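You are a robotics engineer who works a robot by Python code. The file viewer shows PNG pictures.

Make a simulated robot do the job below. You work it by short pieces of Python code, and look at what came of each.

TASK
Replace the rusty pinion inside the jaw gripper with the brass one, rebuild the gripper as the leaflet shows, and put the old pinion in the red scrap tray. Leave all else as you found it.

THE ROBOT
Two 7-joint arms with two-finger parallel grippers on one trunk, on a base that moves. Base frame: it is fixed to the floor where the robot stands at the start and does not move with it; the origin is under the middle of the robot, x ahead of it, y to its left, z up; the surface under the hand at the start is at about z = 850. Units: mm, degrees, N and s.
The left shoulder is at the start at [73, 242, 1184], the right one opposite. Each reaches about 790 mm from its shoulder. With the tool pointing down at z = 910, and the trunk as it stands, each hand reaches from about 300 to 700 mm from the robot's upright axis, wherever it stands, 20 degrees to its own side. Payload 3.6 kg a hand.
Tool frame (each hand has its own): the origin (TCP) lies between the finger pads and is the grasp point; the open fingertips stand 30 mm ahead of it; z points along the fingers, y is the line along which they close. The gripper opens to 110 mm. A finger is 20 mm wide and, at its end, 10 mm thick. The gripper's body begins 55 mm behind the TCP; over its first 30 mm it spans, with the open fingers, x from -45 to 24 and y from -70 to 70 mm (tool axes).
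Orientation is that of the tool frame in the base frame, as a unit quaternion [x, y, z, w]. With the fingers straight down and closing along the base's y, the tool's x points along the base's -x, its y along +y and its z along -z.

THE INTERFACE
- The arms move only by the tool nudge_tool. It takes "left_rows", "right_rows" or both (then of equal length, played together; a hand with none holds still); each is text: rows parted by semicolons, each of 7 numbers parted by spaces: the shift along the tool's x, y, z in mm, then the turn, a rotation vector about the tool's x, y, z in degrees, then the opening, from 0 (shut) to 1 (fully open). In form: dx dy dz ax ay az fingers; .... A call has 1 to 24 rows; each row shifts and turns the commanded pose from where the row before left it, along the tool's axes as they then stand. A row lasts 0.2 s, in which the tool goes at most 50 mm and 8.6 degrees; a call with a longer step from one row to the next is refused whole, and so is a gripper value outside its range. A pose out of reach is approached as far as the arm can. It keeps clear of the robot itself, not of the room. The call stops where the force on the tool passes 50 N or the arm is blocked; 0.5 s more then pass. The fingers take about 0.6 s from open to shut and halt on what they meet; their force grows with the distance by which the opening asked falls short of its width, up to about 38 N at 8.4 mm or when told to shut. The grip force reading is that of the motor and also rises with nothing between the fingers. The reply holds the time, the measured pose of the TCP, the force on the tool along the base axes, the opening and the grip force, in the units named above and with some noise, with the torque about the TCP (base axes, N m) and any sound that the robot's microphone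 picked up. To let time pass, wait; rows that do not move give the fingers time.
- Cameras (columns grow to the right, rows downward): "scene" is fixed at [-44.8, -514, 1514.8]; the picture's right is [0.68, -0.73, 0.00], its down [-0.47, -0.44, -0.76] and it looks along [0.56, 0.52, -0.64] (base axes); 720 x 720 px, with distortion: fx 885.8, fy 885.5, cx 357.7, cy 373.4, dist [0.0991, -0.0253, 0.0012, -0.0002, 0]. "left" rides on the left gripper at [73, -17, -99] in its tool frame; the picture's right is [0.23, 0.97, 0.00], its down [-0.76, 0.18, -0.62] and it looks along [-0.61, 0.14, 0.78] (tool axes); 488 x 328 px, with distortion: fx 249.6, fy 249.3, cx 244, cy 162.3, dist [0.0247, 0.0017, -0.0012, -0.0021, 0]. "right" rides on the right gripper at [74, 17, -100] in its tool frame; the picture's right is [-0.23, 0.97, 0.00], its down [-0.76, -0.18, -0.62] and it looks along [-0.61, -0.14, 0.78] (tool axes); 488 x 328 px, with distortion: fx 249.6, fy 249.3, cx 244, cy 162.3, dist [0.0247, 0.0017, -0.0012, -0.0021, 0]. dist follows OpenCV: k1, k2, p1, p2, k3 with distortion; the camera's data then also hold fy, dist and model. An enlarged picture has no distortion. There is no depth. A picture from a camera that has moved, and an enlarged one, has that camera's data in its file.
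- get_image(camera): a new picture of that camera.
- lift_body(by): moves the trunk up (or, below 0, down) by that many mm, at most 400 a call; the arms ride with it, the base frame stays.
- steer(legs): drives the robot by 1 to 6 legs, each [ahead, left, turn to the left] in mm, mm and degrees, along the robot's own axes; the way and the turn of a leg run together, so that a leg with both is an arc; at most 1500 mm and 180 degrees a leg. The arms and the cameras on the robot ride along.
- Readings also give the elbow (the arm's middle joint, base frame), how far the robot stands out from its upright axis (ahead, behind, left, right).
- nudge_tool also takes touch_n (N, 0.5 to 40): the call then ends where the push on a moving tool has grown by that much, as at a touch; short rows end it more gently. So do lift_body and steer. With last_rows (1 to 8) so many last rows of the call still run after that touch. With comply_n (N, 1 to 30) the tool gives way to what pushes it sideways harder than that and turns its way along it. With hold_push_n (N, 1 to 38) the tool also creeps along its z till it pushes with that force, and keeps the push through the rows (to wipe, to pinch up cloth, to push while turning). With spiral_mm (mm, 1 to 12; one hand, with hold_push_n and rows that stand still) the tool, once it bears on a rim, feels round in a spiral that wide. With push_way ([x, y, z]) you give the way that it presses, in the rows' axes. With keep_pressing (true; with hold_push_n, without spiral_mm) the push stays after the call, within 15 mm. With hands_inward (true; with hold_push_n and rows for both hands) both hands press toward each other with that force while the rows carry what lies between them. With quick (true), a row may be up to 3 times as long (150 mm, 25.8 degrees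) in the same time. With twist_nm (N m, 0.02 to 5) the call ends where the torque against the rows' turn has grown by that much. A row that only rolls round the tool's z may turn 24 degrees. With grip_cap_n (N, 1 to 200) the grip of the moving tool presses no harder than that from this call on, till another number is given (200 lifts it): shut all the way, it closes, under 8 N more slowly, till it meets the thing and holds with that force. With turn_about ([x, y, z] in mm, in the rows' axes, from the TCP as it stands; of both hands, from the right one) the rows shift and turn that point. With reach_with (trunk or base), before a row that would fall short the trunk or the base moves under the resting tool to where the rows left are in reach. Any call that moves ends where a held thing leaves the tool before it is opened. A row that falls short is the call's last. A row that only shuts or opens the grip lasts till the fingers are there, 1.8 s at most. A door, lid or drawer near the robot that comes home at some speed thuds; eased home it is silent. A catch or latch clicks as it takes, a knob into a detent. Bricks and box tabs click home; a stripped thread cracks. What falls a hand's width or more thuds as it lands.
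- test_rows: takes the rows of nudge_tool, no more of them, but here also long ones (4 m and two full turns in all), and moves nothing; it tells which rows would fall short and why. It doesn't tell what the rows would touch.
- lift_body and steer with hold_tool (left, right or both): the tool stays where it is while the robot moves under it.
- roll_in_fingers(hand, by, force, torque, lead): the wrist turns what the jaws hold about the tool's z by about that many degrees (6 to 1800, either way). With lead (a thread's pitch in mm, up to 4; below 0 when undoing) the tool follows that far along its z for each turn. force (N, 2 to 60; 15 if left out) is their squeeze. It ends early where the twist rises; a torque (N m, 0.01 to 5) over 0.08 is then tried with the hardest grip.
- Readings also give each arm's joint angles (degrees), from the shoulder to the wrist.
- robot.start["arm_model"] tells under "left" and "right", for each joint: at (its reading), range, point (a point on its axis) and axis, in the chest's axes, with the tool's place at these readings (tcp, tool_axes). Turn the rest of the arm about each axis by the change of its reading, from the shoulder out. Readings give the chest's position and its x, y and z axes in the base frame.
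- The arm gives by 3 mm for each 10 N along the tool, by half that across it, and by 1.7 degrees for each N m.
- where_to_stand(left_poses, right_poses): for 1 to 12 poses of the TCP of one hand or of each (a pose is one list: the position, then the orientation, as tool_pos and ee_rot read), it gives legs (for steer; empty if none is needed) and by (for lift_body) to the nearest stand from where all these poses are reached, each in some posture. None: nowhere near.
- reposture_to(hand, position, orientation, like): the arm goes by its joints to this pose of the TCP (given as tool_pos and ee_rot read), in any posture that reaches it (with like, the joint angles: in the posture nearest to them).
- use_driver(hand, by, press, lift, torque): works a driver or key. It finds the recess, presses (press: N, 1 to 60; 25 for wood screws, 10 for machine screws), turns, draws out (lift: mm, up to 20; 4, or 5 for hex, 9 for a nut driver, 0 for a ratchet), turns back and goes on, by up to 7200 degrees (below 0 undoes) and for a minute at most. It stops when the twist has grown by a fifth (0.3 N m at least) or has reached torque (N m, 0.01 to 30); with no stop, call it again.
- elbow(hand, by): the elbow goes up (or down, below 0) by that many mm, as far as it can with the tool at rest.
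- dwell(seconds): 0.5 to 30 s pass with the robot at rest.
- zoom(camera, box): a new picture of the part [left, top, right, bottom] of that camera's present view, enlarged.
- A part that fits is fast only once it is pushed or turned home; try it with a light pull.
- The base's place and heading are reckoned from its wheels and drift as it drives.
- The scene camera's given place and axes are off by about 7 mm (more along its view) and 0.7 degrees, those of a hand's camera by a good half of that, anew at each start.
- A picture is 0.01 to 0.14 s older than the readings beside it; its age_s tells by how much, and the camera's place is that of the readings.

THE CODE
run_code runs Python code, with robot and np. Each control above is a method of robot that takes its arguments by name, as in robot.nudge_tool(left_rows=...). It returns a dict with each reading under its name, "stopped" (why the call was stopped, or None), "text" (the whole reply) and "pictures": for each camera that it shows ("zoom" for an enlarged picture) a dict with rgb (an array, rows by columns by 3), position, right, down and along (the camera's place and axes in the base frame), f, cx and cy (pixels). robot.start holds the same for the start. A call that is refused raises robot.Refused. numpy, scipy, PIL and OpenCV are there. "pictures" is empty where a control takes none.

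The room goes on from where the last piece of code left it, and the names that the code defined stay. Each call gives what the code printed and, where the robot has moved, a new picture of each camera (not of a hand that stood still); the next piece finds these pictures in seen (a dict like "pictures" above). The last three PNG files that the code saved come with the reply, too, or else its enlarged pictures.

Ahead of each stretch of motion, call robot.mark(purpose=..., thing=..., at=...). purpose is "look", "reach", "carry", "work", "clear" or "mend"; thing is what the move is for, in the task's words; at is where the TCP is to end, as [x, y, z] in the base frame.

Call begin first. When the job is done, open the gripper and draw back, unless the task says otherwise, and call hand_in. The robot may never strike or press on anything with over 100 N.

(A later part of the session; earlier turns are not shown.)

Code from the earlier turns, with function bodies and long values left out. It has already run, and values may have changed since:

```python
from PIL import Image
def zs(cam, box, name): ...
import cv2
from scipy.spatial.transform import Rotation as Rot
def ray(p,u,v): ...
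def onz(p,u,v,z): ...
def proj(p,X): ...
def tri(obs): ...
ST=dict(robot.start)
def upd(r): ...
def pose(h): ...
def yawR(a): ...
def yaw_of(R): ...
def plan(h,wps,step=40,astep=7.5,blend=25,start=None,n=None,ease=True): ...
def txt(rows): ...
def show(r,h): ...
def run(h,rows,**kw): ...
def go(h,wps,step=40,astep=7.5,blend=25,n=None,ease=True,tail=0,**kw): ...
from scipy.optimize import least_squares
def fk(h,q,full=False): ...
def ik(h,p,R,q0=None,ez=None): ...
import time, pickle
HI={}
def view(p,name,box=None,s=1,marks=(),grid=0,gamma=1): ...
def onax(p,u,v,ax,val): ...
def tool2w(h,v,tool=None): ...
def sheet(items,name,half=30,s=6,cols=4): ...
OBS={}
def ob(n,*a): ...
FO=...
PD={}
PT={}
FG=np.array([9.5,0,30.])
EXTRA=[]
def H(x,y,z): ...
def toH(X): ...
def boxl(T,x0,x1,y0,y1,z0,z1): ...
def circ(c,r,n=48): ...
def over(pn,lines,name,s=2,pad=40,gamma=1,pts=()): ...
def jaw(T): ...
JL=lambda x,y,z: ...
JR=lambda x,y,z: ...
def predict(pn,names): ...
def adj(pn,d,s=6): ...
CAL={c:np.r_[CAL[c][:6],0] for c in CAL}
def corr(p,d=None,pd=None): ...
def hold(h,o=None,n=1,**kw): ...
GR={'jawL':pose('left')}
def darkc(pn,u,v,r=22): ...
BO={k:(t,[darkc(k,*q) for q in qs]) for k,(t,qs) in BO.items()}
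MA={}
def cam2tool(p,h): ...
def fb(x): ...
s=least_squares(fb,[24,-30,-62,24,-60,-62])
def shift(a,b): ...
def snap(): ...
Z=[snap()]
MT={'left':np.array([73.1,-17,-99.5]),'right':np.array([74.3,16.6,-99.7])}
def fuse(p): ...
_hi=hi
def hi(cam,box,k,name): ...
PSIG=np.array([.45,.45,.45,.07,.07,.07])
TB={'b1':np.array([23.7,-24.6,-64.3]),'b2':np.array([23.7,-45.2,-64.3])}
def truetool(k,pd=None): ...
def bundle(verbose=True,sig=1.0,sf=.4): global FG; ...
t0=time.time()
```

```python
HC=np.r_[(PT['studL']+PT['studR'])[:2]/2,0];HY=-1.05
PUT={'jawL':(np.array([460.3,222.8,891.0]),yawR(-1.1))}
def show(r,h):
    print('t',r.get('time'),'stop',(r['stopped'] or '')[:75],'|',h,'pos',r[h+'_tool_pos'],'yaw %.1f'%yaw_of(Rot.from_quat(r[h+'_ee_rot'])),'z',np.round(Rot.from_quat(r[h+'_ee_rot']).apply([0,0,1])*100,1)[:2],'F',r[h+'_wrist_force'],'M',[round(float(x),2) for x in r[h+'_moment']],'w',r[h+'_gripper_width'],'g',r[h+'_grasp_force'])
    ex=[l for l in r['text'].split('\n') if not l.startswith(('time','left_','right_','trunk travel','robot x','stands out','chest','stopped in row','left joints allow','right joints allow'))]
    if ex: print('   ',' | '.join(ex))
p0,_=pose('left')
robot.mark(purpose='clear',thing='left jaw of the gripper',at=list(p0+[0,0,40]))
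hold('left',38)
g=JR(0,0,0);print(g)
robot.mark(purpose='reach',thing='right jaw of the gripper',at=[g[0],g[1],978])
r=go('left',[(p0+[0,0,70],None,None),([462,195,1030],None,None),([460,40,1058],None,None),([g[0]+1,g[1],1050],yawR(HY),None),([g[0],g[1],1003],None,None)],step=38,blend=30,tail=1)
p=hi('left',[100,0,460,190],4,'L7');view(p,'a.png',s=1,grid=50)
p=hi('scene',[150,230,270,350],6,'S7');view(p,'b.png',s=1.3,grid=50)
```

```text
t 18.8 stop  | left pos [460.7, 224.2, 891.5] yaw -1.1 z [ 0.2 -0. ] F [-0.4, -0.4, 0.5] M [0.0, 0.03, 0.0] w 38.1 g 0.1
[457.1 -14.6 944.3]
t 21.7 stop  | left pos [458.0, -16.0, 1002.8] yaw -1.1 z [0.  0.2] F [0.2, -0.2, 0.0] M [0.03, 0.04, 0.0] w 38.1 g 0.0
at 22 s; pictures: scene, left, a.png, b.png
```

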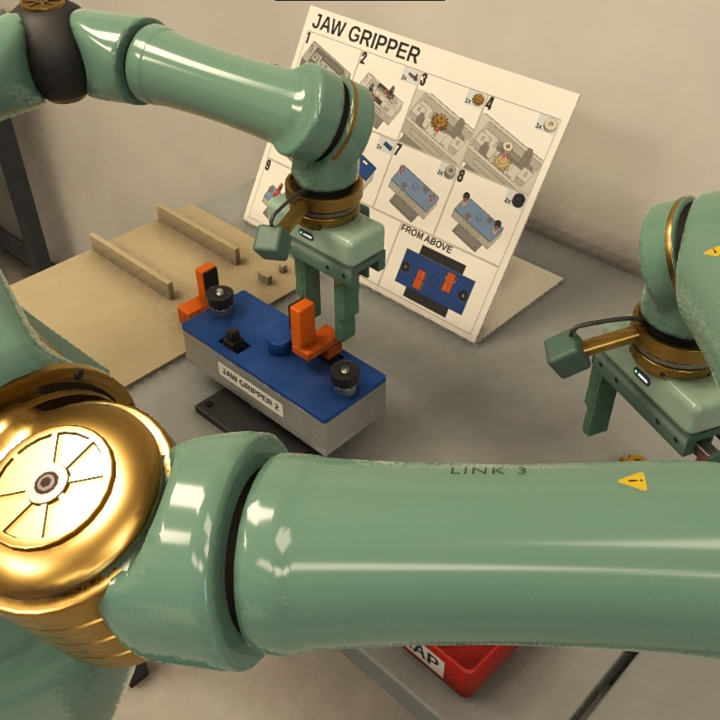

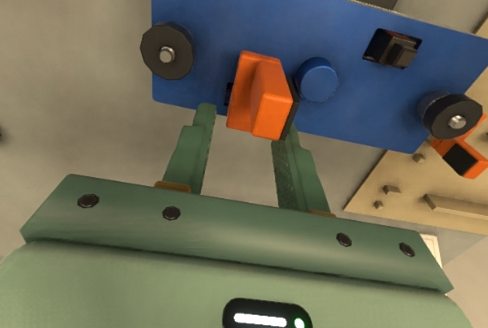

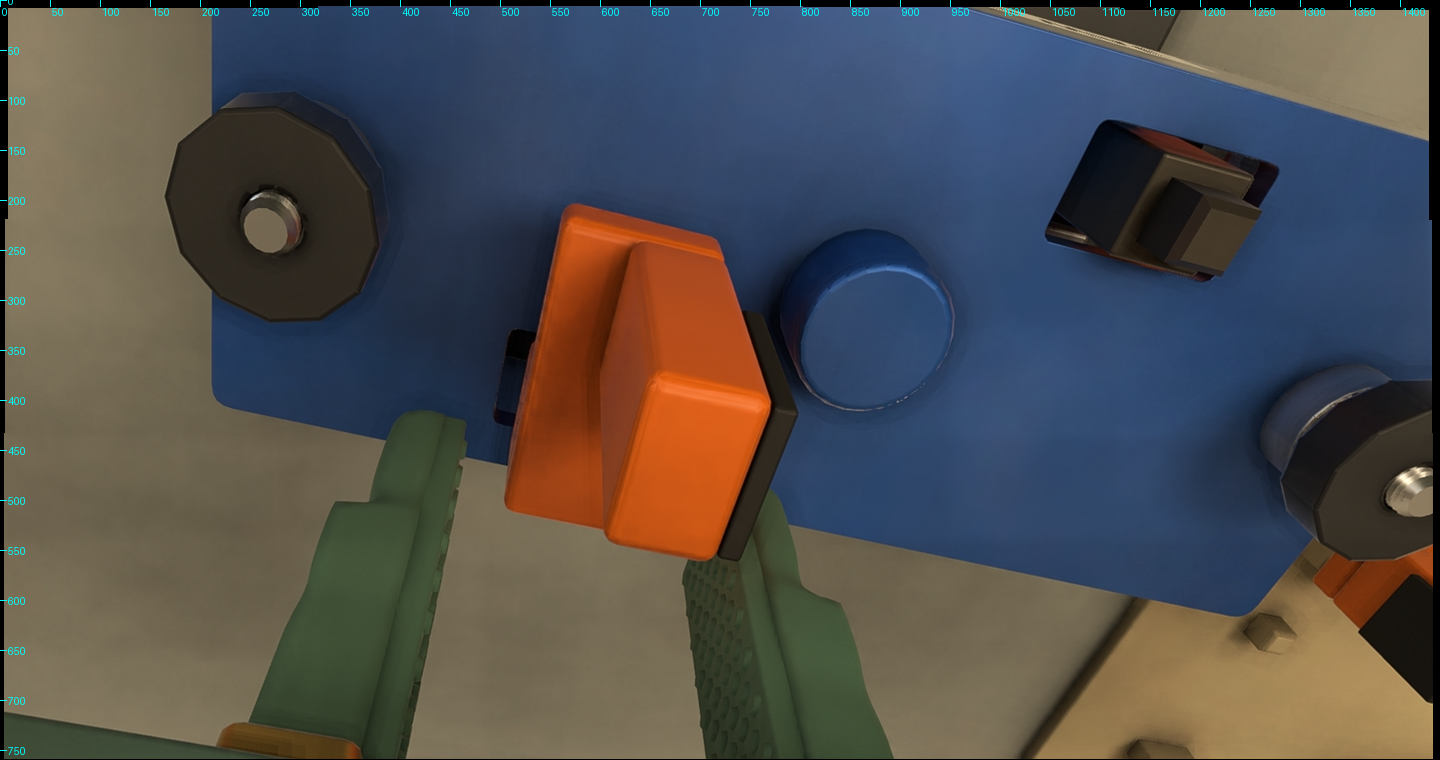

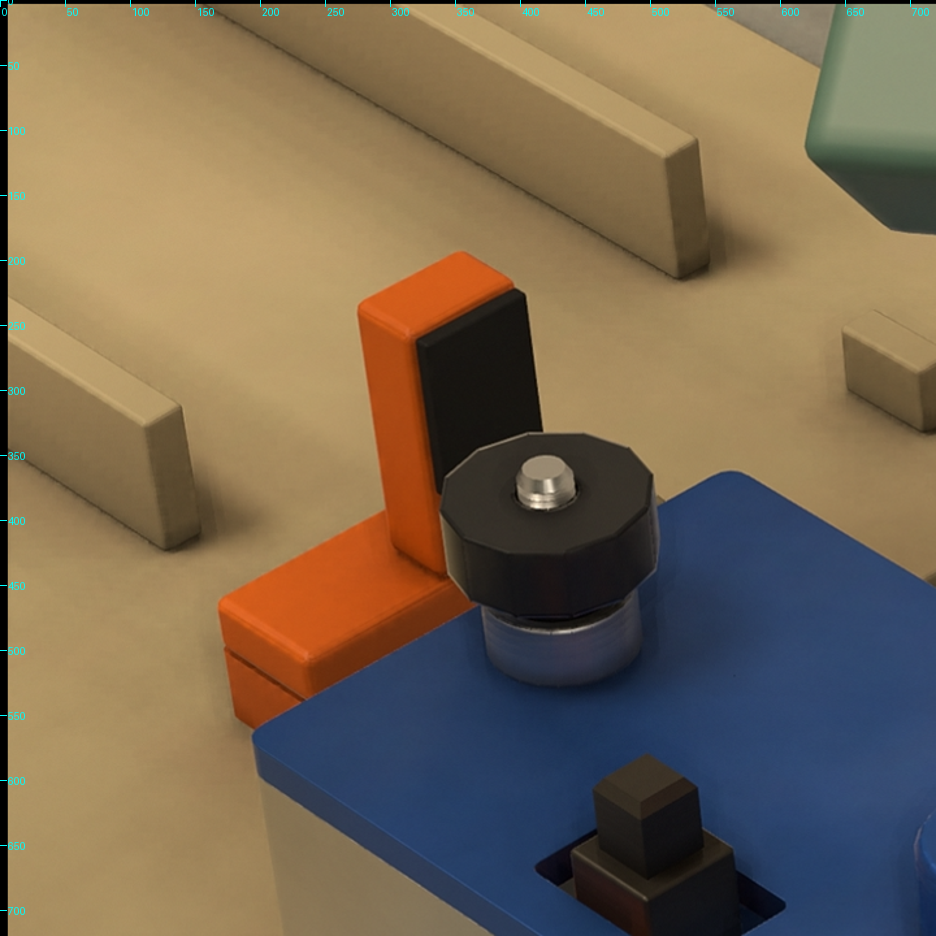

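```python
def resect(pn,obs,sig=1.0):
    def f(d):
        C=corr(HI[pn],None,d);return np.r_[np.ravel([(proj(C,PT[n] if isinstance(n,str) else n)-uv)/sig for n,uv in obs]),d/PSIG]
    s=least_squares(f,np.zeros(6));PD[pn]=s.x;T=truetool(pn)
    print('resect',np.round(s.x,2).tolist(),'res',s.fun[:-6]*sig,'tool',T[0],'yaw %.2f'%yaw_of(T[1]));return T
sheet(predict('L7',['studR','studL','peg2'])+[('L7',1216,239,'ten'),('S7',646/1.3,781/1.3,'ten')],'c.png',half=35,s=4,cols=5)
over('L7',jaw(JR)+[circ(H(0,0,952.7),12)],'a.png',s=2.5);over('S1',jaw(JR)+jaw(JL),'b.png',s=1.8)
```

```text
at 22 s; pictures: c.png, a.png, b.png
```

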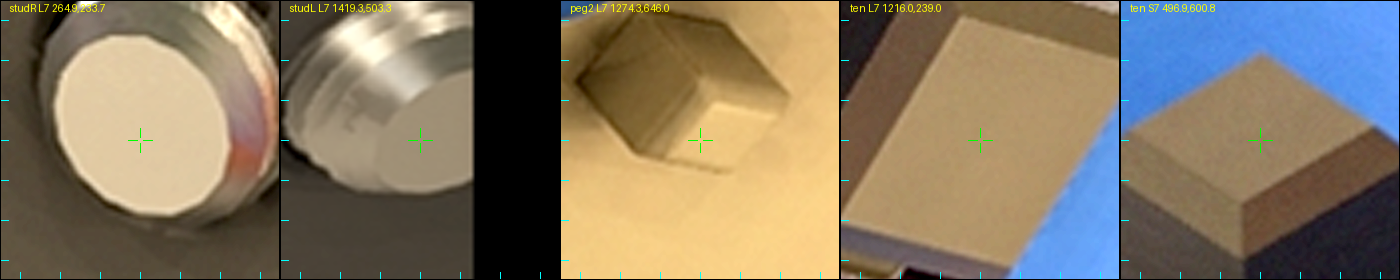

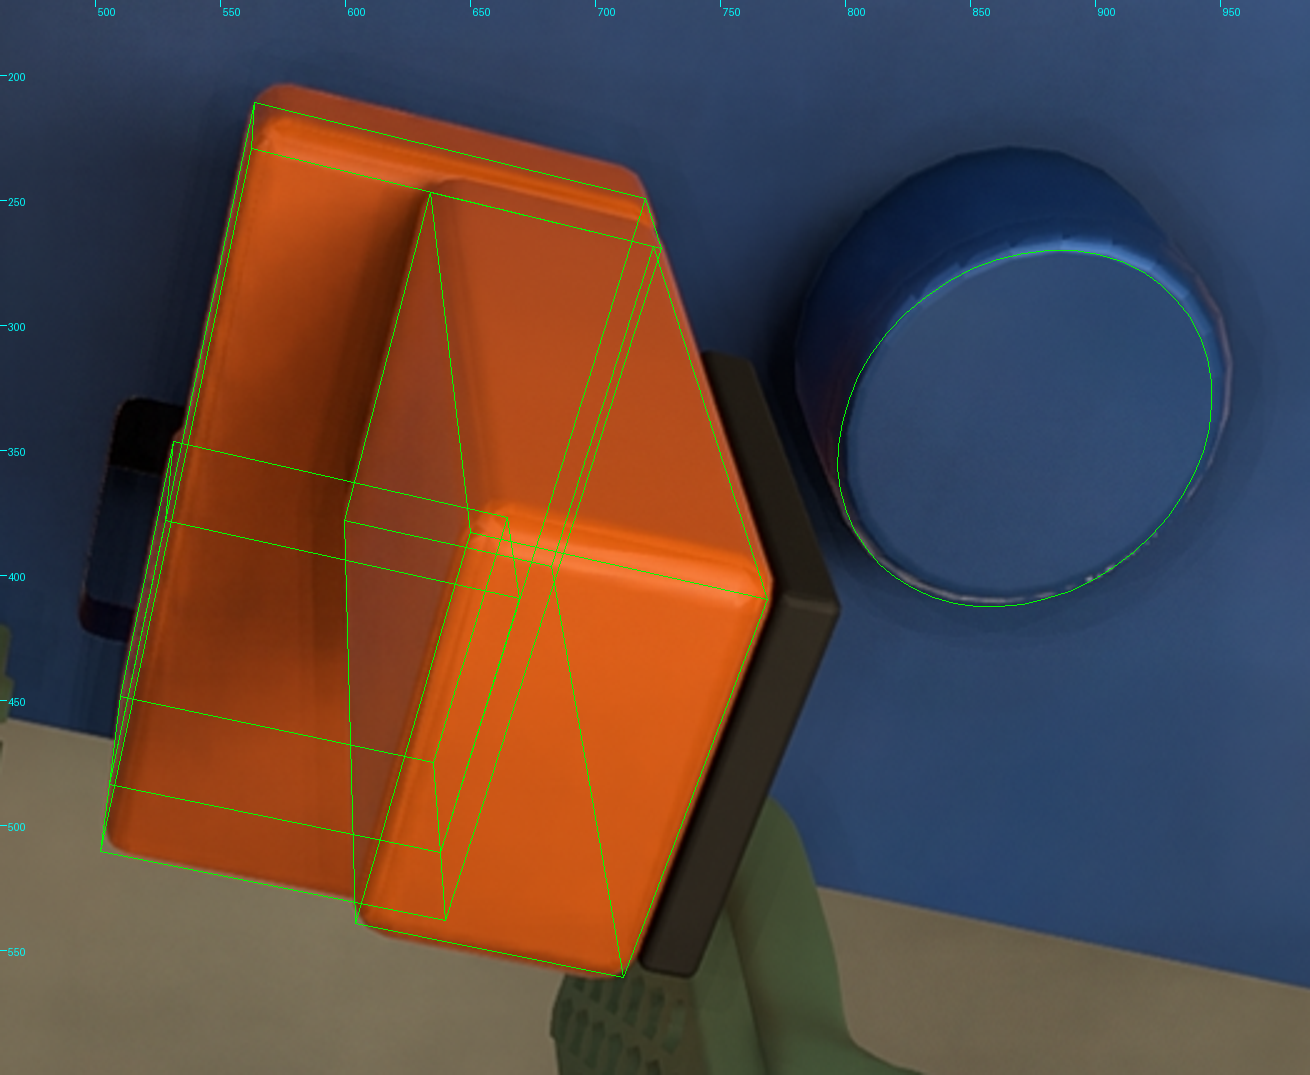

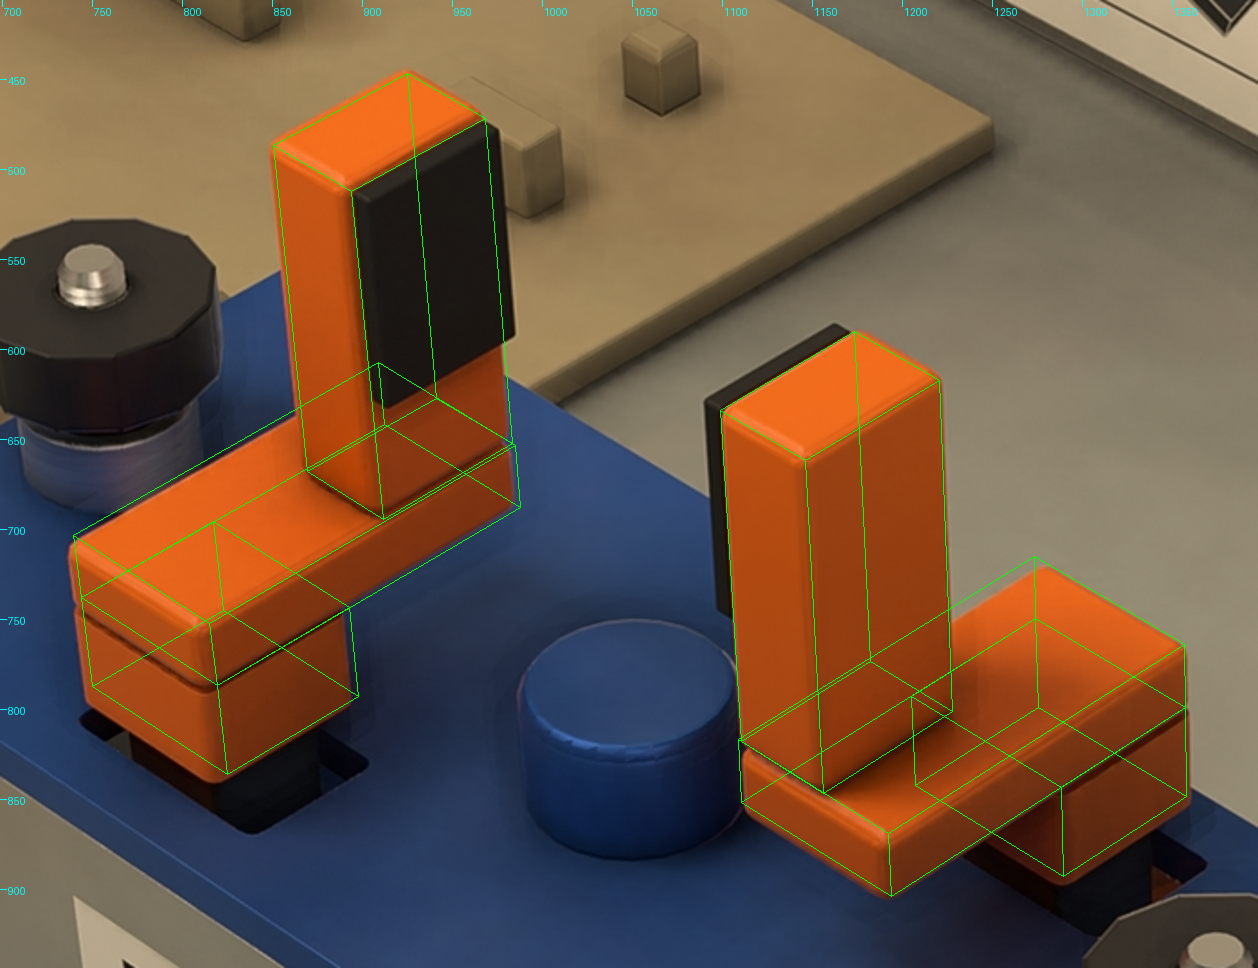

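```python
adj('L7',dict(studR=(2,-15),peg2=(16,-3)),s=4)
ob('tenL0','L7',1218,239,'S7',494.7,598)
bundle(verbose=False);HC=np.r_[(PT['studL']+PT['studR'])[:2]/2,0]
print(HC,PT['studL'],PT['studR'],PT['tenL0'],toH(PT['tenL0']),PT['peg1'],truetool('L7')[0],pose('left')[0])
JL=lambda x,y,z:H(x-26.8,y+41.3,z+943.5);JR=lambda x,y,z:H(26.6-x,-y-41.7,z+943.5)
g=JR(0,0,0);g[2]=978;print(g)
def setpose(h,T): ST[h+'_tool_pos']=list(T[0]);ST[h+'_ee_rot']=list(T[1].as_quat())
setpose('left',truetool('L7'))
r=go('left',[([g[0],g[1],992],yawR(HY),None),(g,None,33)],step=8,touch_n=8,tail=1)
```

```text
cost 22.0 n 112
scene [0.59, 0.21, -6.88, -0.35, 0.58, 0.49, 0.08] [1.7, 1.67, 4.12, 0.1, 0.1, 0.11, 0.37]
left [0.64, 0.44, -9.93, -0.31, -0.42, -0.34, -0.17] [0.34, 0.54, 0.91, 0.14, 0.11, 0.09, 0.33]
right [0.99, 2.94, 1.74, -0.09, 0.0, -0.08, 0.02] [0.83, 0.84, 0.91, 0.29, 0.27, 0.15, 0.4]
finger [ 9.8 -0.7 29.8] {'b1': array([ 24. , -26.1, -65. ]), 'b2': array([ 24. , -46.7, -65. ])}
big []
[431.1  27.6   0. ] [432.9 121.6 966.6] [429.3 -66.4 966.8] [404.7  70.8 955. ] [-27.2  42.7 955. ] [614.1 218.9 866.6] [ 458.7  -15.4 1003.2] [ 458.   -16.  1002.8]
[457.  -14.6 978. ]
t 23.8 stop  | left pos [455.0, -16.1, 976.7] yaw -1.1 z [-0.6 -0.4] F [0.0, 0.2, 0.4] M [0.0, 0.01, 0.0] w 33.2 g 0.2
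at 24 s; pictures: scene, left
```

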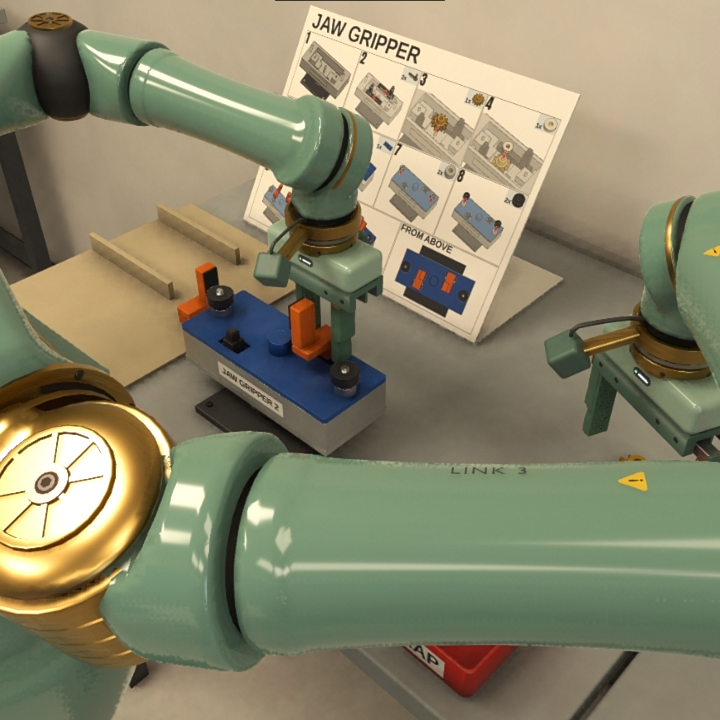

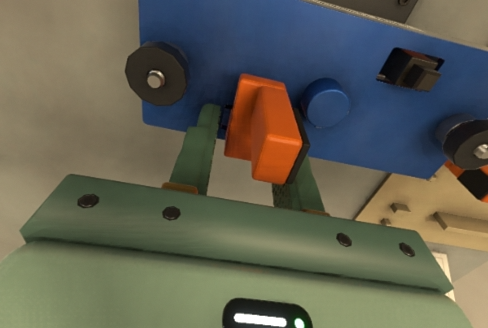

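```python
def ellc(pn,u,v,r,thr=None,bright=True,show=False):
    """centre of the uniform disc round (u,v) by flood fill"""
    a=cv2.GaussianBlur(HI[pn]['rgb'].astype(np.float32),(0,0),1.0);u0,v0=int(round(u)),int(round(v))
    w=a[v0-r:v0+r+1,u0-r:u0+r+1];c=np.median(w[r-2:r+3,r-2:r+3].reshape(-1,3),0)
    m=(np.abs(w-c).max(2)<(thr or 12)).astype(np.uint8);m=cv2.morphologyEx(m,cv2.MORPH_OPEN,cv2.getStructuringElement(cv2.MORPH_ELLIPSE,(7,7)))
    n,lb=cv2.connectedComponents(m,connectivity=4);m=(lb==lb[r,r]).astype(np.uint8)
    cs,_=cv2.findContours(m,cv2.RETR_EXTERNAL,cv2.CHAIN_APPROX_NONE);(x,y),ax,an=cv2.fitEllipse(max(cs,key=len))
    if show: print(pn,'ell',round(u0-r+x,1),round(v0-r+y,1),np.round(ax,1))
    return np.array([u0-r+x,v0-r+y])
p=hi('left',[100,20,488,190],4,'L8')
q=ellc('L8',*proj(corr('L8'),PT['studR']),45,show=True);print(ellc('L7',*OBS['studR']['L7'],45,show=True),OBS['studR']['L7'])
T=resect('L8',[('studR',q)])
over('L8',jaw(JR)+[circ(H(0,0,952.7),12)],'a.png',s=2.5,pts=[PT['studR'],PT['tenL0']] if 0 else ())
sheet(predict('L8',['studR','tenL0']),'b.png',half=50,s=4,cols=2)
```

```text
L8 ell 218.9 248.7 [41.1 51.5]
L7 ell 265.4 229.8 [37.3 45.6]
[265.4 229.8] (np.float64(265.3522351007245), np.float64(229.91141244886865))
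resect [0.22, -0.56, -0.1, 0.03, 0.01, 0.01] res [ 0.1 -0.3] tool [455.  -16.3 976.8] yaw -1.16
at 24 s; pictures: a.png, b.png
```

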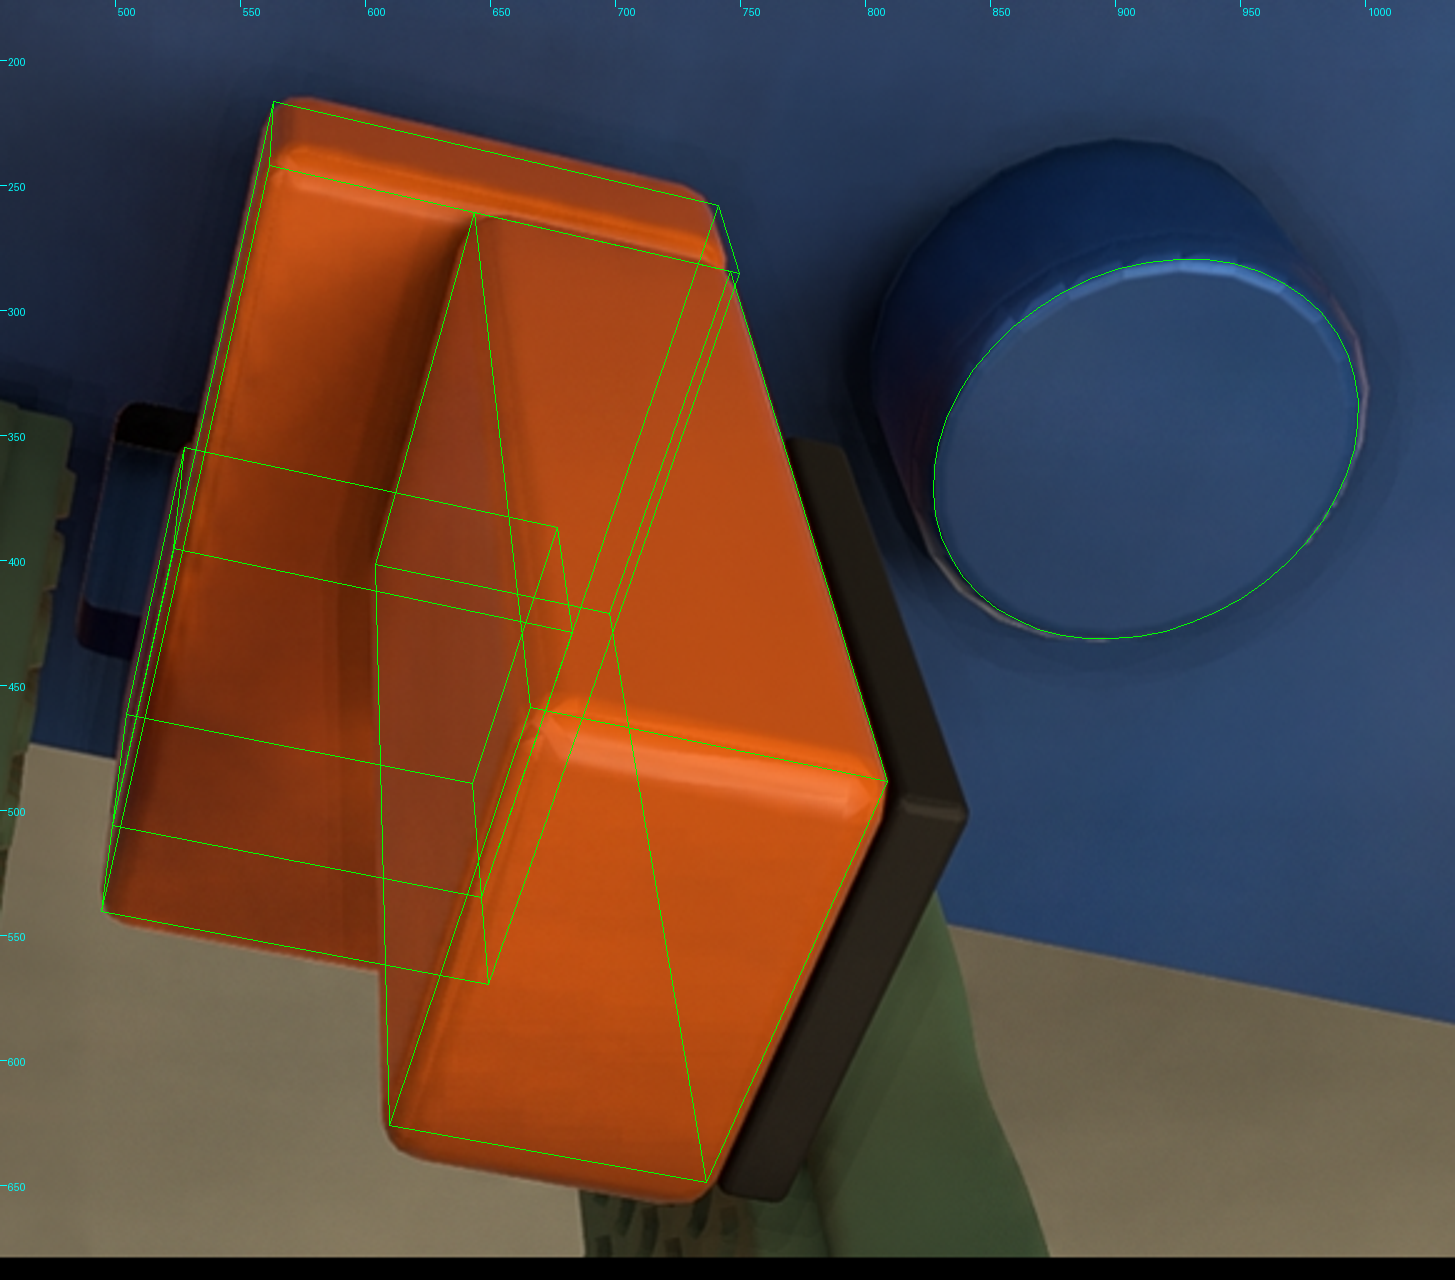

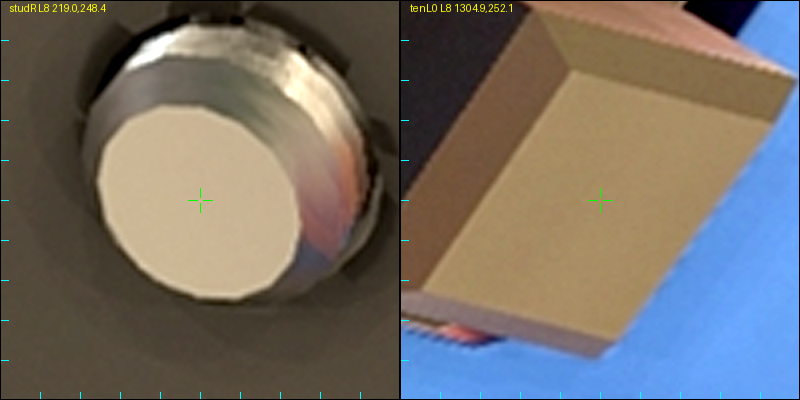

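```python
setpose('left',T)
rows=plan('left',[([457.1,-14.9,977.8],yawR(HY),30)],n=2,ease=False)+[[0]*6+[0]]*2
r=run('left',rows)
p=hi('left',[100,20,488,190],4,'L9')
q=ellc('L9',*proj(corr('L9'),PT['studR']),45,show=True);T=resect('L9',[('studR',q)]);GR['jawR']=T
p0,R_=pose('left')
robot.mark(purpose='work',thing='right jaw of the gripper',at=list(p0+[0,0,24]))
r=go('left',[(p0+[0,0,24],None,None)],step=4,touch_n=30)
p=hi('left',[100,20,488,190],4,'L10')
print(shift(HI['L9']['rgb'][250:680,560:850],HI['L10']['rgb'][250:680,560:850]))
Image.fromarray(np.hstack([HI['L9']['rgb'][150:680,400:950],HI['L10']['rgb'][150:680,400:950]])).save('a.png')
p=hi('scene',[250,270,370,390],6,'S10');view(p,'b.png',s=1.3,grid=50)
```

```text
t 25.0 stop  | left pos [456.4, -16.2, 978.4] yaw -1.3 z [ 0.4 -0.2] F [0.8, -1.9, 2.0] M [0.03, 0.01, -0.04] w 22.9 g 38.0
L9 ell 207.4 230.1 [41.1 52.1]
resect [0.9, -0.16, 0.29, 0.0, 0.05, 0.02] res [ 0.5 -0.1] tool [456.6 -14.8 978. ] yaw -1.23
t 26.9 stop  | left pos [458.1, -14.8, 1002.0] yaw -1.3 z [ 0.4 -0.2] F [0.6, -0.3, -0.3] M [-0.01, 0.01, 0.0] w 22.9 g 38.3
    heard: pop
[-0.3 -0.3]
at 27 s; pictures: scene, left, a.png, b.png
```

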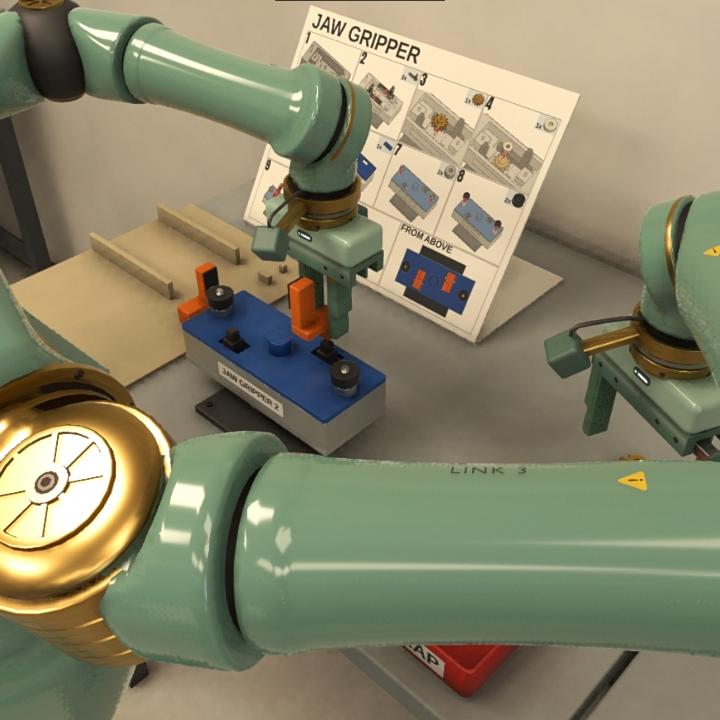

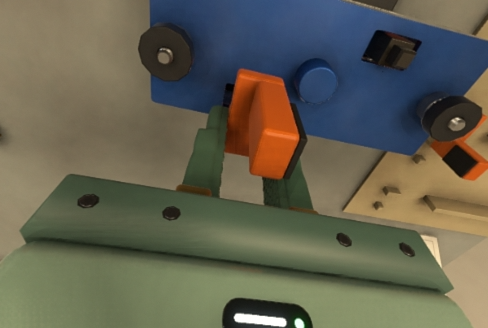

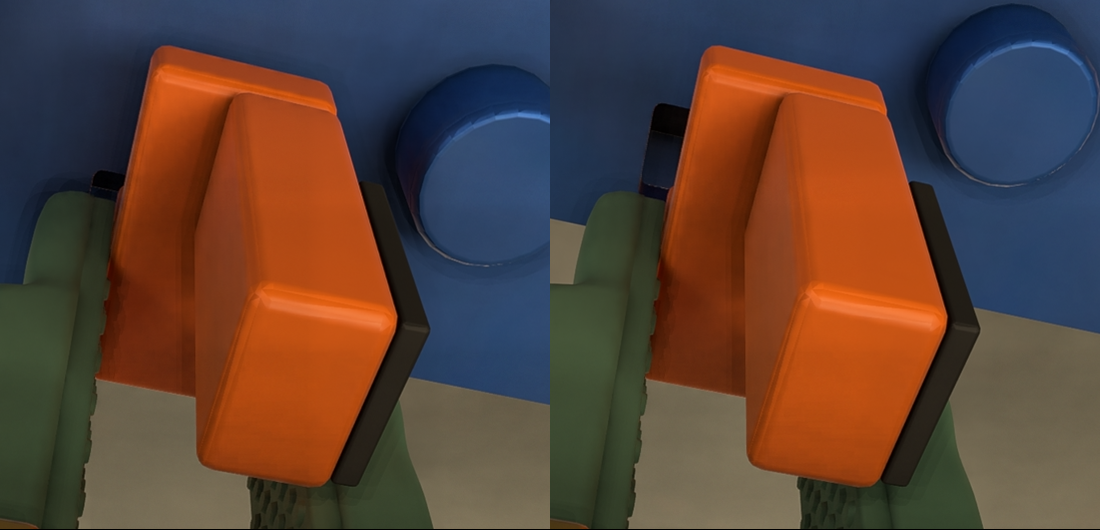

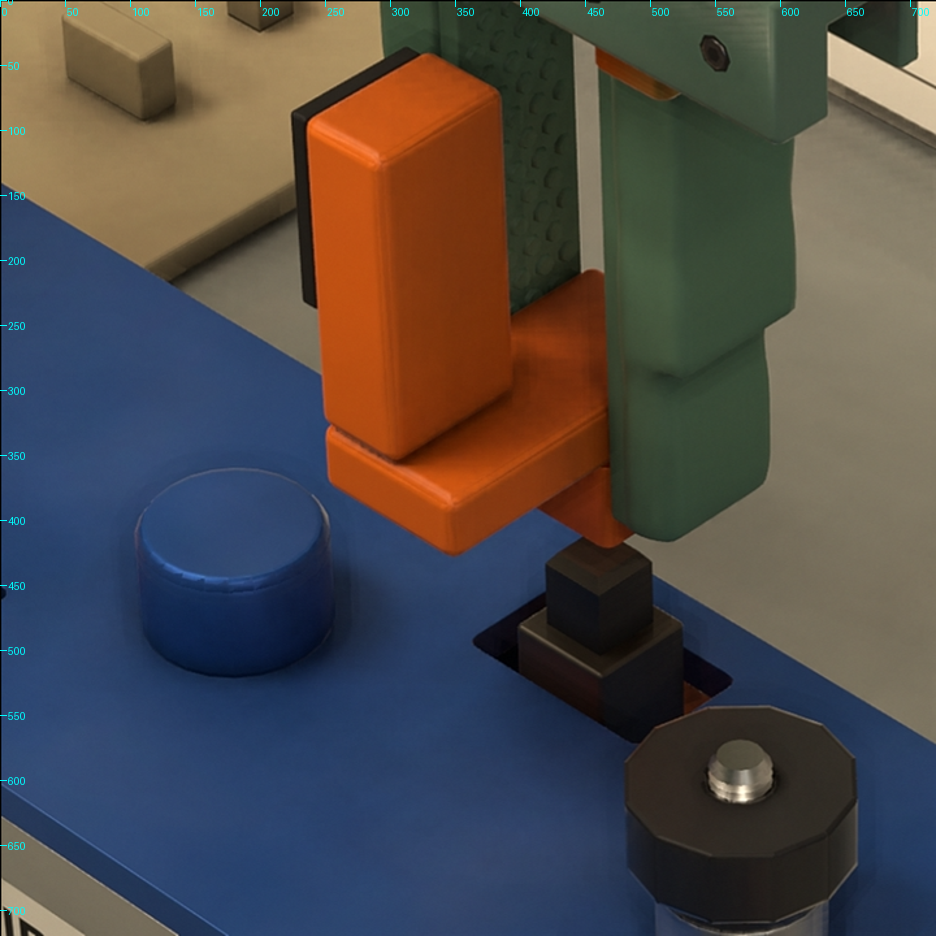

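```python
g=PT['peg1']+[-0.6,0,0];g[2]=908
robot.mark(purpose='carry',thing='right jaw of the gripper',at=[g[0],g[1],891])
p0,_=pose('left')
r=go('left',[([p0[0]+8,p0[1],1022],None,None),([560,120,1010],None,None),([g[0],g[1]-5,950],yawR(HY),None),(g,None,None)],step=35,blend=35,tail=2)
print(g)
p=hi('left',[120,0,460,190],4,'L11');view(p,'b.png',s=1,grid=50)
p=hi('scene',[220,180,340,300],6,'S11');view(p,'c.png',s=1.3,grid=50)
```

```text
t 29.8 stop  | left pos [610.1, 217.4, 909.4] yaw -0.9 z [0.  0.8] F [0.2, -0.5, -0.2] M [-0.02, -0.02, -0.03] w 22.9 g 38.2
[613.5 218.9 908. ]
at 30 s; pictures: scene, left, b.png, c.png
```

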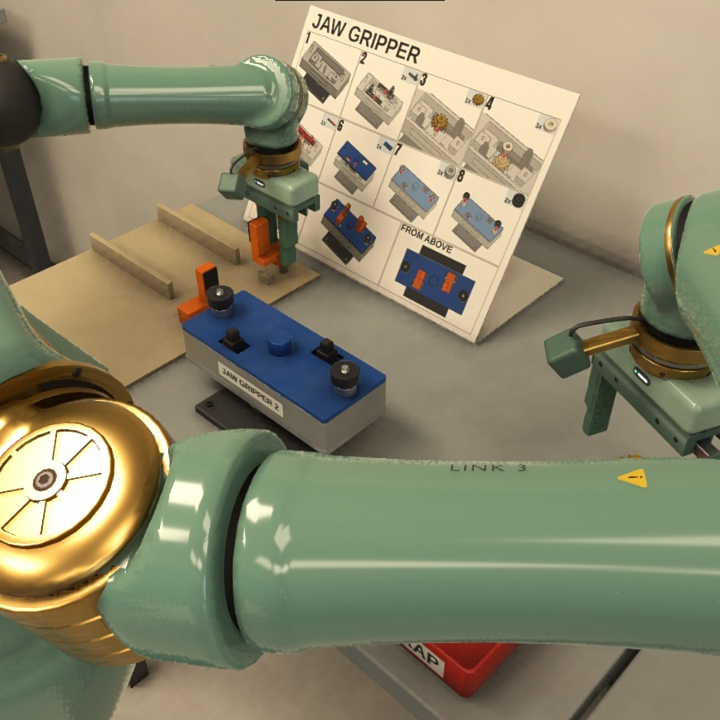

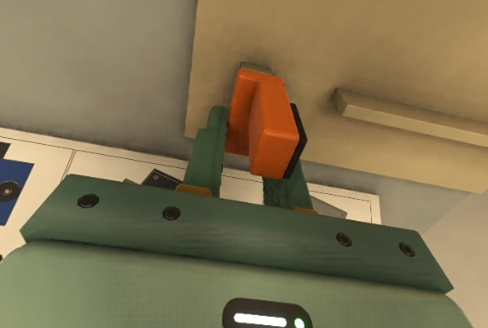

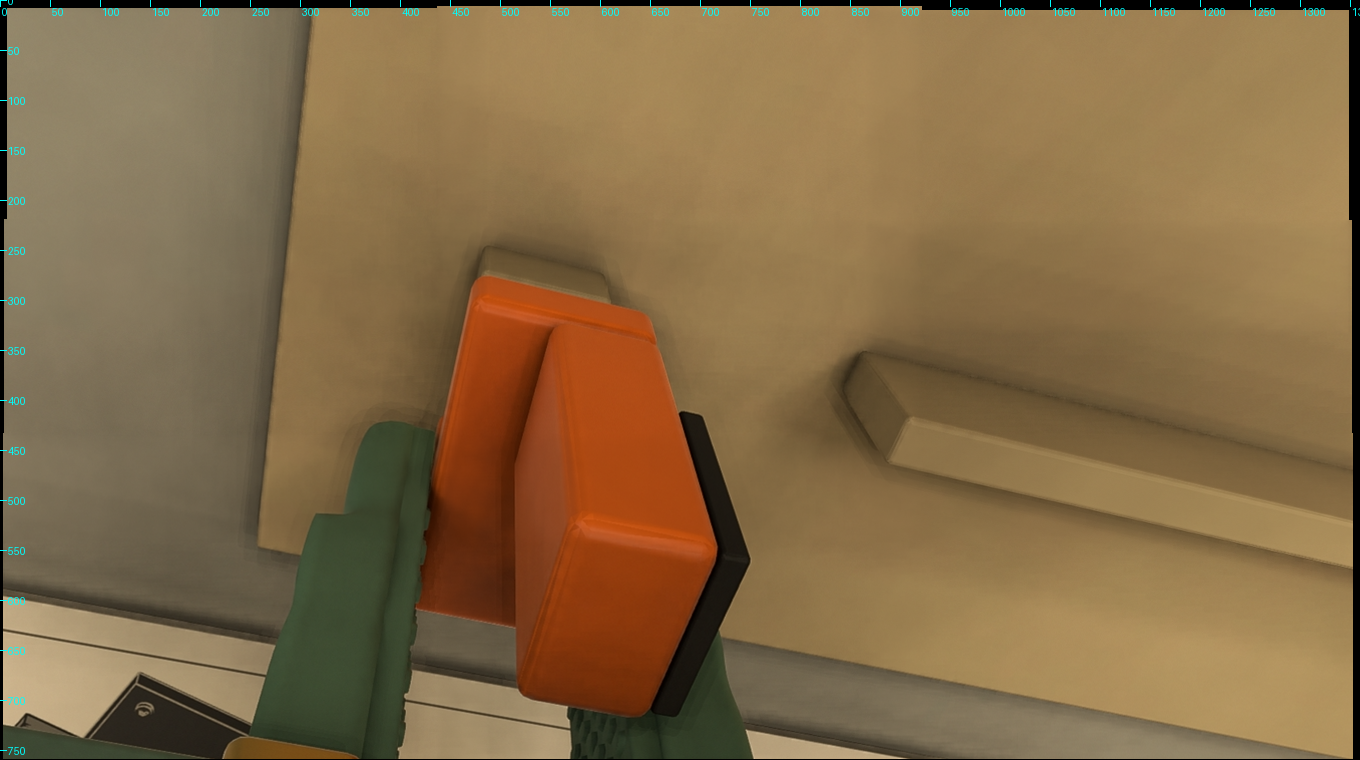

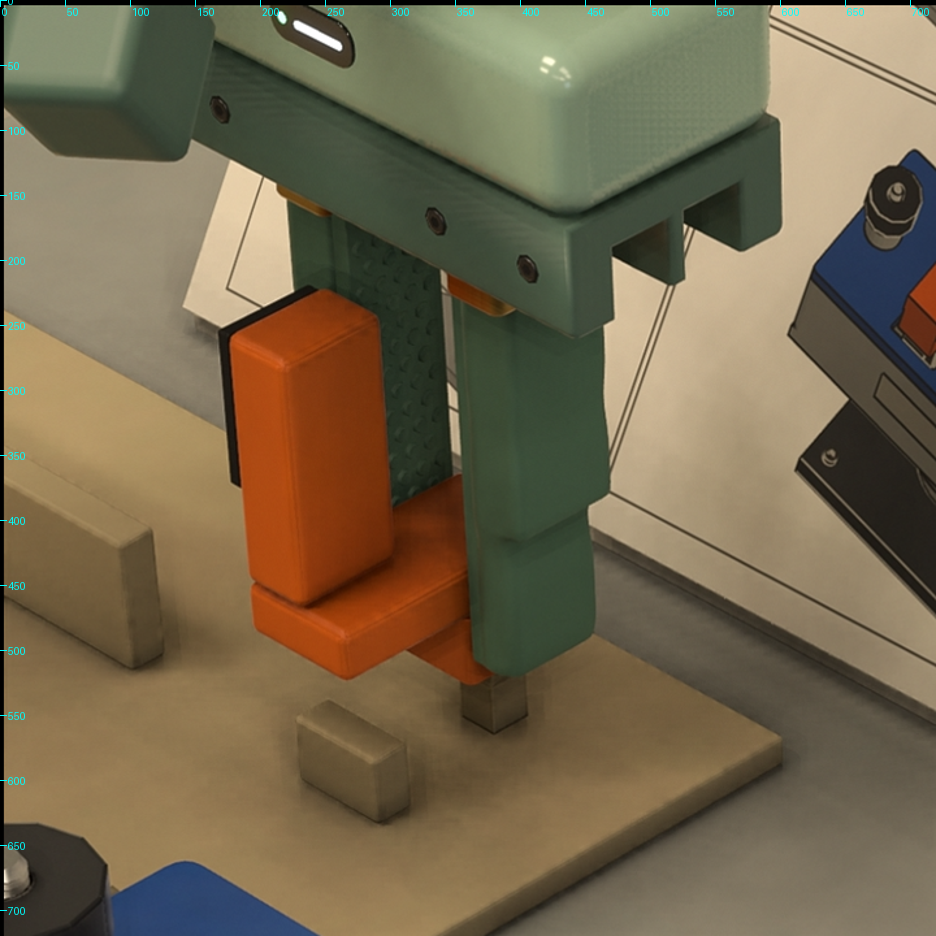

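```python
BO['S11']=('L11',[darkc('S11',435/1.3,221/1.3,16),darkc('S11',528/1.3,268/1.3,16)])
sheet(predict('L11',['rail1end','matFR']),'a.png',half=40,s=5,cols=2)
ob('rail1end','L11',899.5,439.5);ob('matFR','L11',258,547)
bundle(verbose=False);T=truetool('L11');print(T[0],yaw_of(T[1]),T[1].apply([0,0,100]),PT['peg1'],PT['rail1end'])
```

```text
cost 23.7 n 120
scene [-0.73, 0.38, -8.05, -0.34, 0.68, 0.49, 0.02] [1.49, 1.48, 4.05, 0.08, 0.09, 0.11, 0.36]
left [0.76, 0.4, -10.3, -0.35, -0.46, -0.32, -0.09] [0.31, 0.51, 0.79, 0.12, 0.1, 0.09, 0.3]
right [0.98, 3.01, 1.58, -0.09, 0.0, -0.08, 0.02] [0.83, 0.84, 0.89, 0.29, 0.27, 0.15, 0.4]
finger [ 9.8 -0.7 29.7] {'b1': array([ 23.6, -25.2, -64.7]), 'b2': array([ 23.6, -45.9, -64.7])}
big []
[609.8 218.5 909.7] -0.8632500611494356 [   0.     0.8 -100. ] [614.8 218.9 866.5] [585.8 274.9 881.2]
at 30 s; pictures: a.png
```

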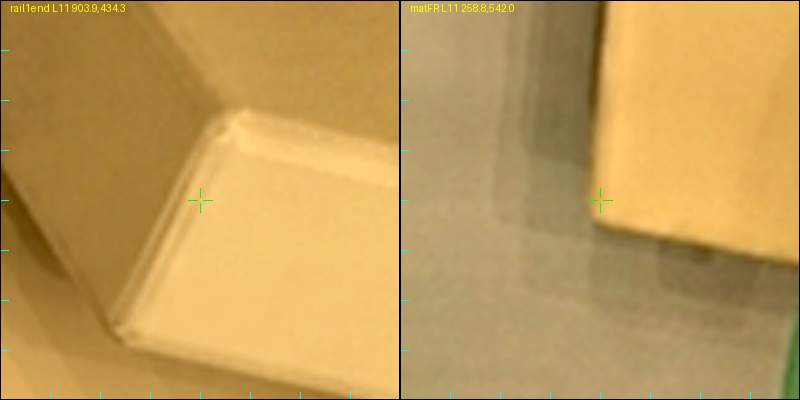

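```python
setpose('left',T)
r=go('left',[([614.2,218.9,905],yawR(HY),None),([614.2,218.9,888],None,None)],step=2.5,blend=2,ease=False,touch_n=4)
```

```text
t 32.4 stop stopped in row 10 (left hand): the force on the tool changed by as much as  | left pos [614.8, 219.4, 891.8] yaw -0.8 z [ 0.2 -0.4] F [-2.1, -0.3, 2.4] M [0.02, 0.07, 0.01] w 22.9 g 37.5
at 32 s; pictures: scene, left
```

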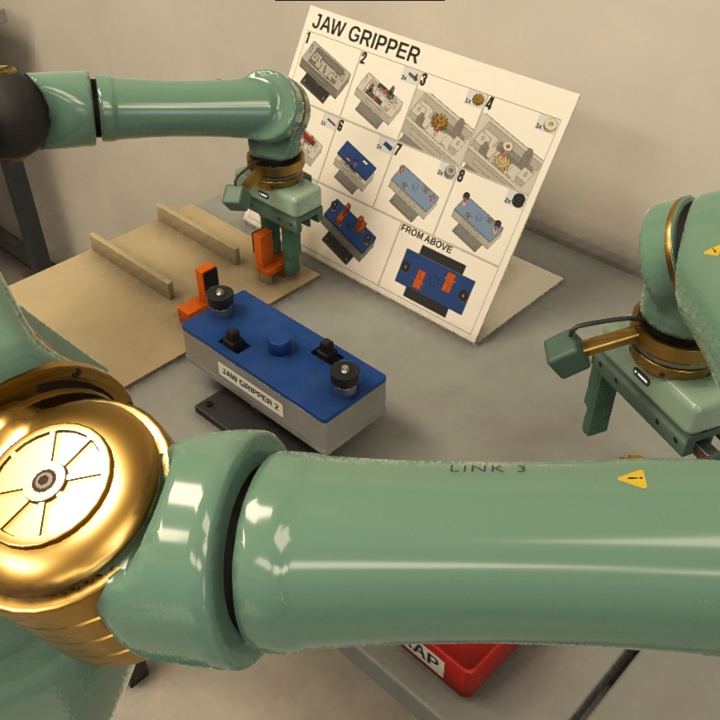

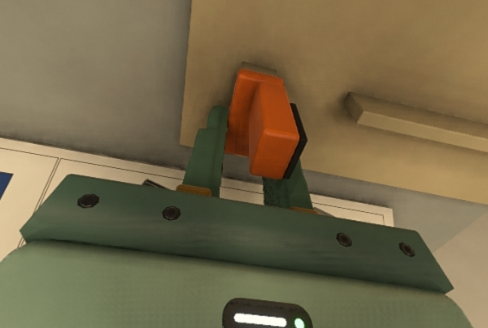

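```python
PUT['jawR']=pose('left')
p=hi('scene',[200,270,400,430],6,'S12')
HC=np.r_[(PT['studL']+PT['studR'])[:2]/2,0];print(PT['studL'],PT['studR'],HC)
def poly(c,rf,a0,n=12): return [np.array(c)+rf/np.cos(np.pi/n)*np.array([np.cos(t),np.sin(t),0]) for t in np.radians(a0)+np.pi/n+np.linspace(0,2*np.pi,n+1)]
def at(c,z): return np.array([c[0],c[1],z])
for nm,f in(('studR','a.png'),('studL','b.png')):
    c=PT[nm];m=[poly(at(c,962),15,0),poly(at(c,950),15,0),circ(at(c,947),11),circ(at(c,937),11),circ(c,3)]
    over('S12',m,f,s=4,gamma=.7)
C=corr('L7')
for q in [(165,197),(179,143),(222,108),(276,106),(330,134),(368,185),(378,243),(360,293),(320,319),(270,321),(220,294),(181,250)]:
    X=onz(C,*q,962)-PT['studR'];print(round(np.hypot(*X[:2]),2),round(np.degrees(np.arctan2(X[1],X[0]))%30,1),end='; ')
view('L9','c.png',box=(60,80,420,350),s=3,gamma=.7)
```

```text
[433.  121.6 966.7] [429.3 -66.5 966.9] [431.1  27.5   0. ]
15.14 0.4; 14.92 30.0; 14.88 28.5; 14.83 0.1; 14.79 0.7; 14.82 0.2; 14.83 29.5; 15.07 28.2; 15.0 28.4; 15.11 28.8; 14.69 28.3; 15.0 28.4;
at 32 s; pictures: a.png, b.png, c.png
```

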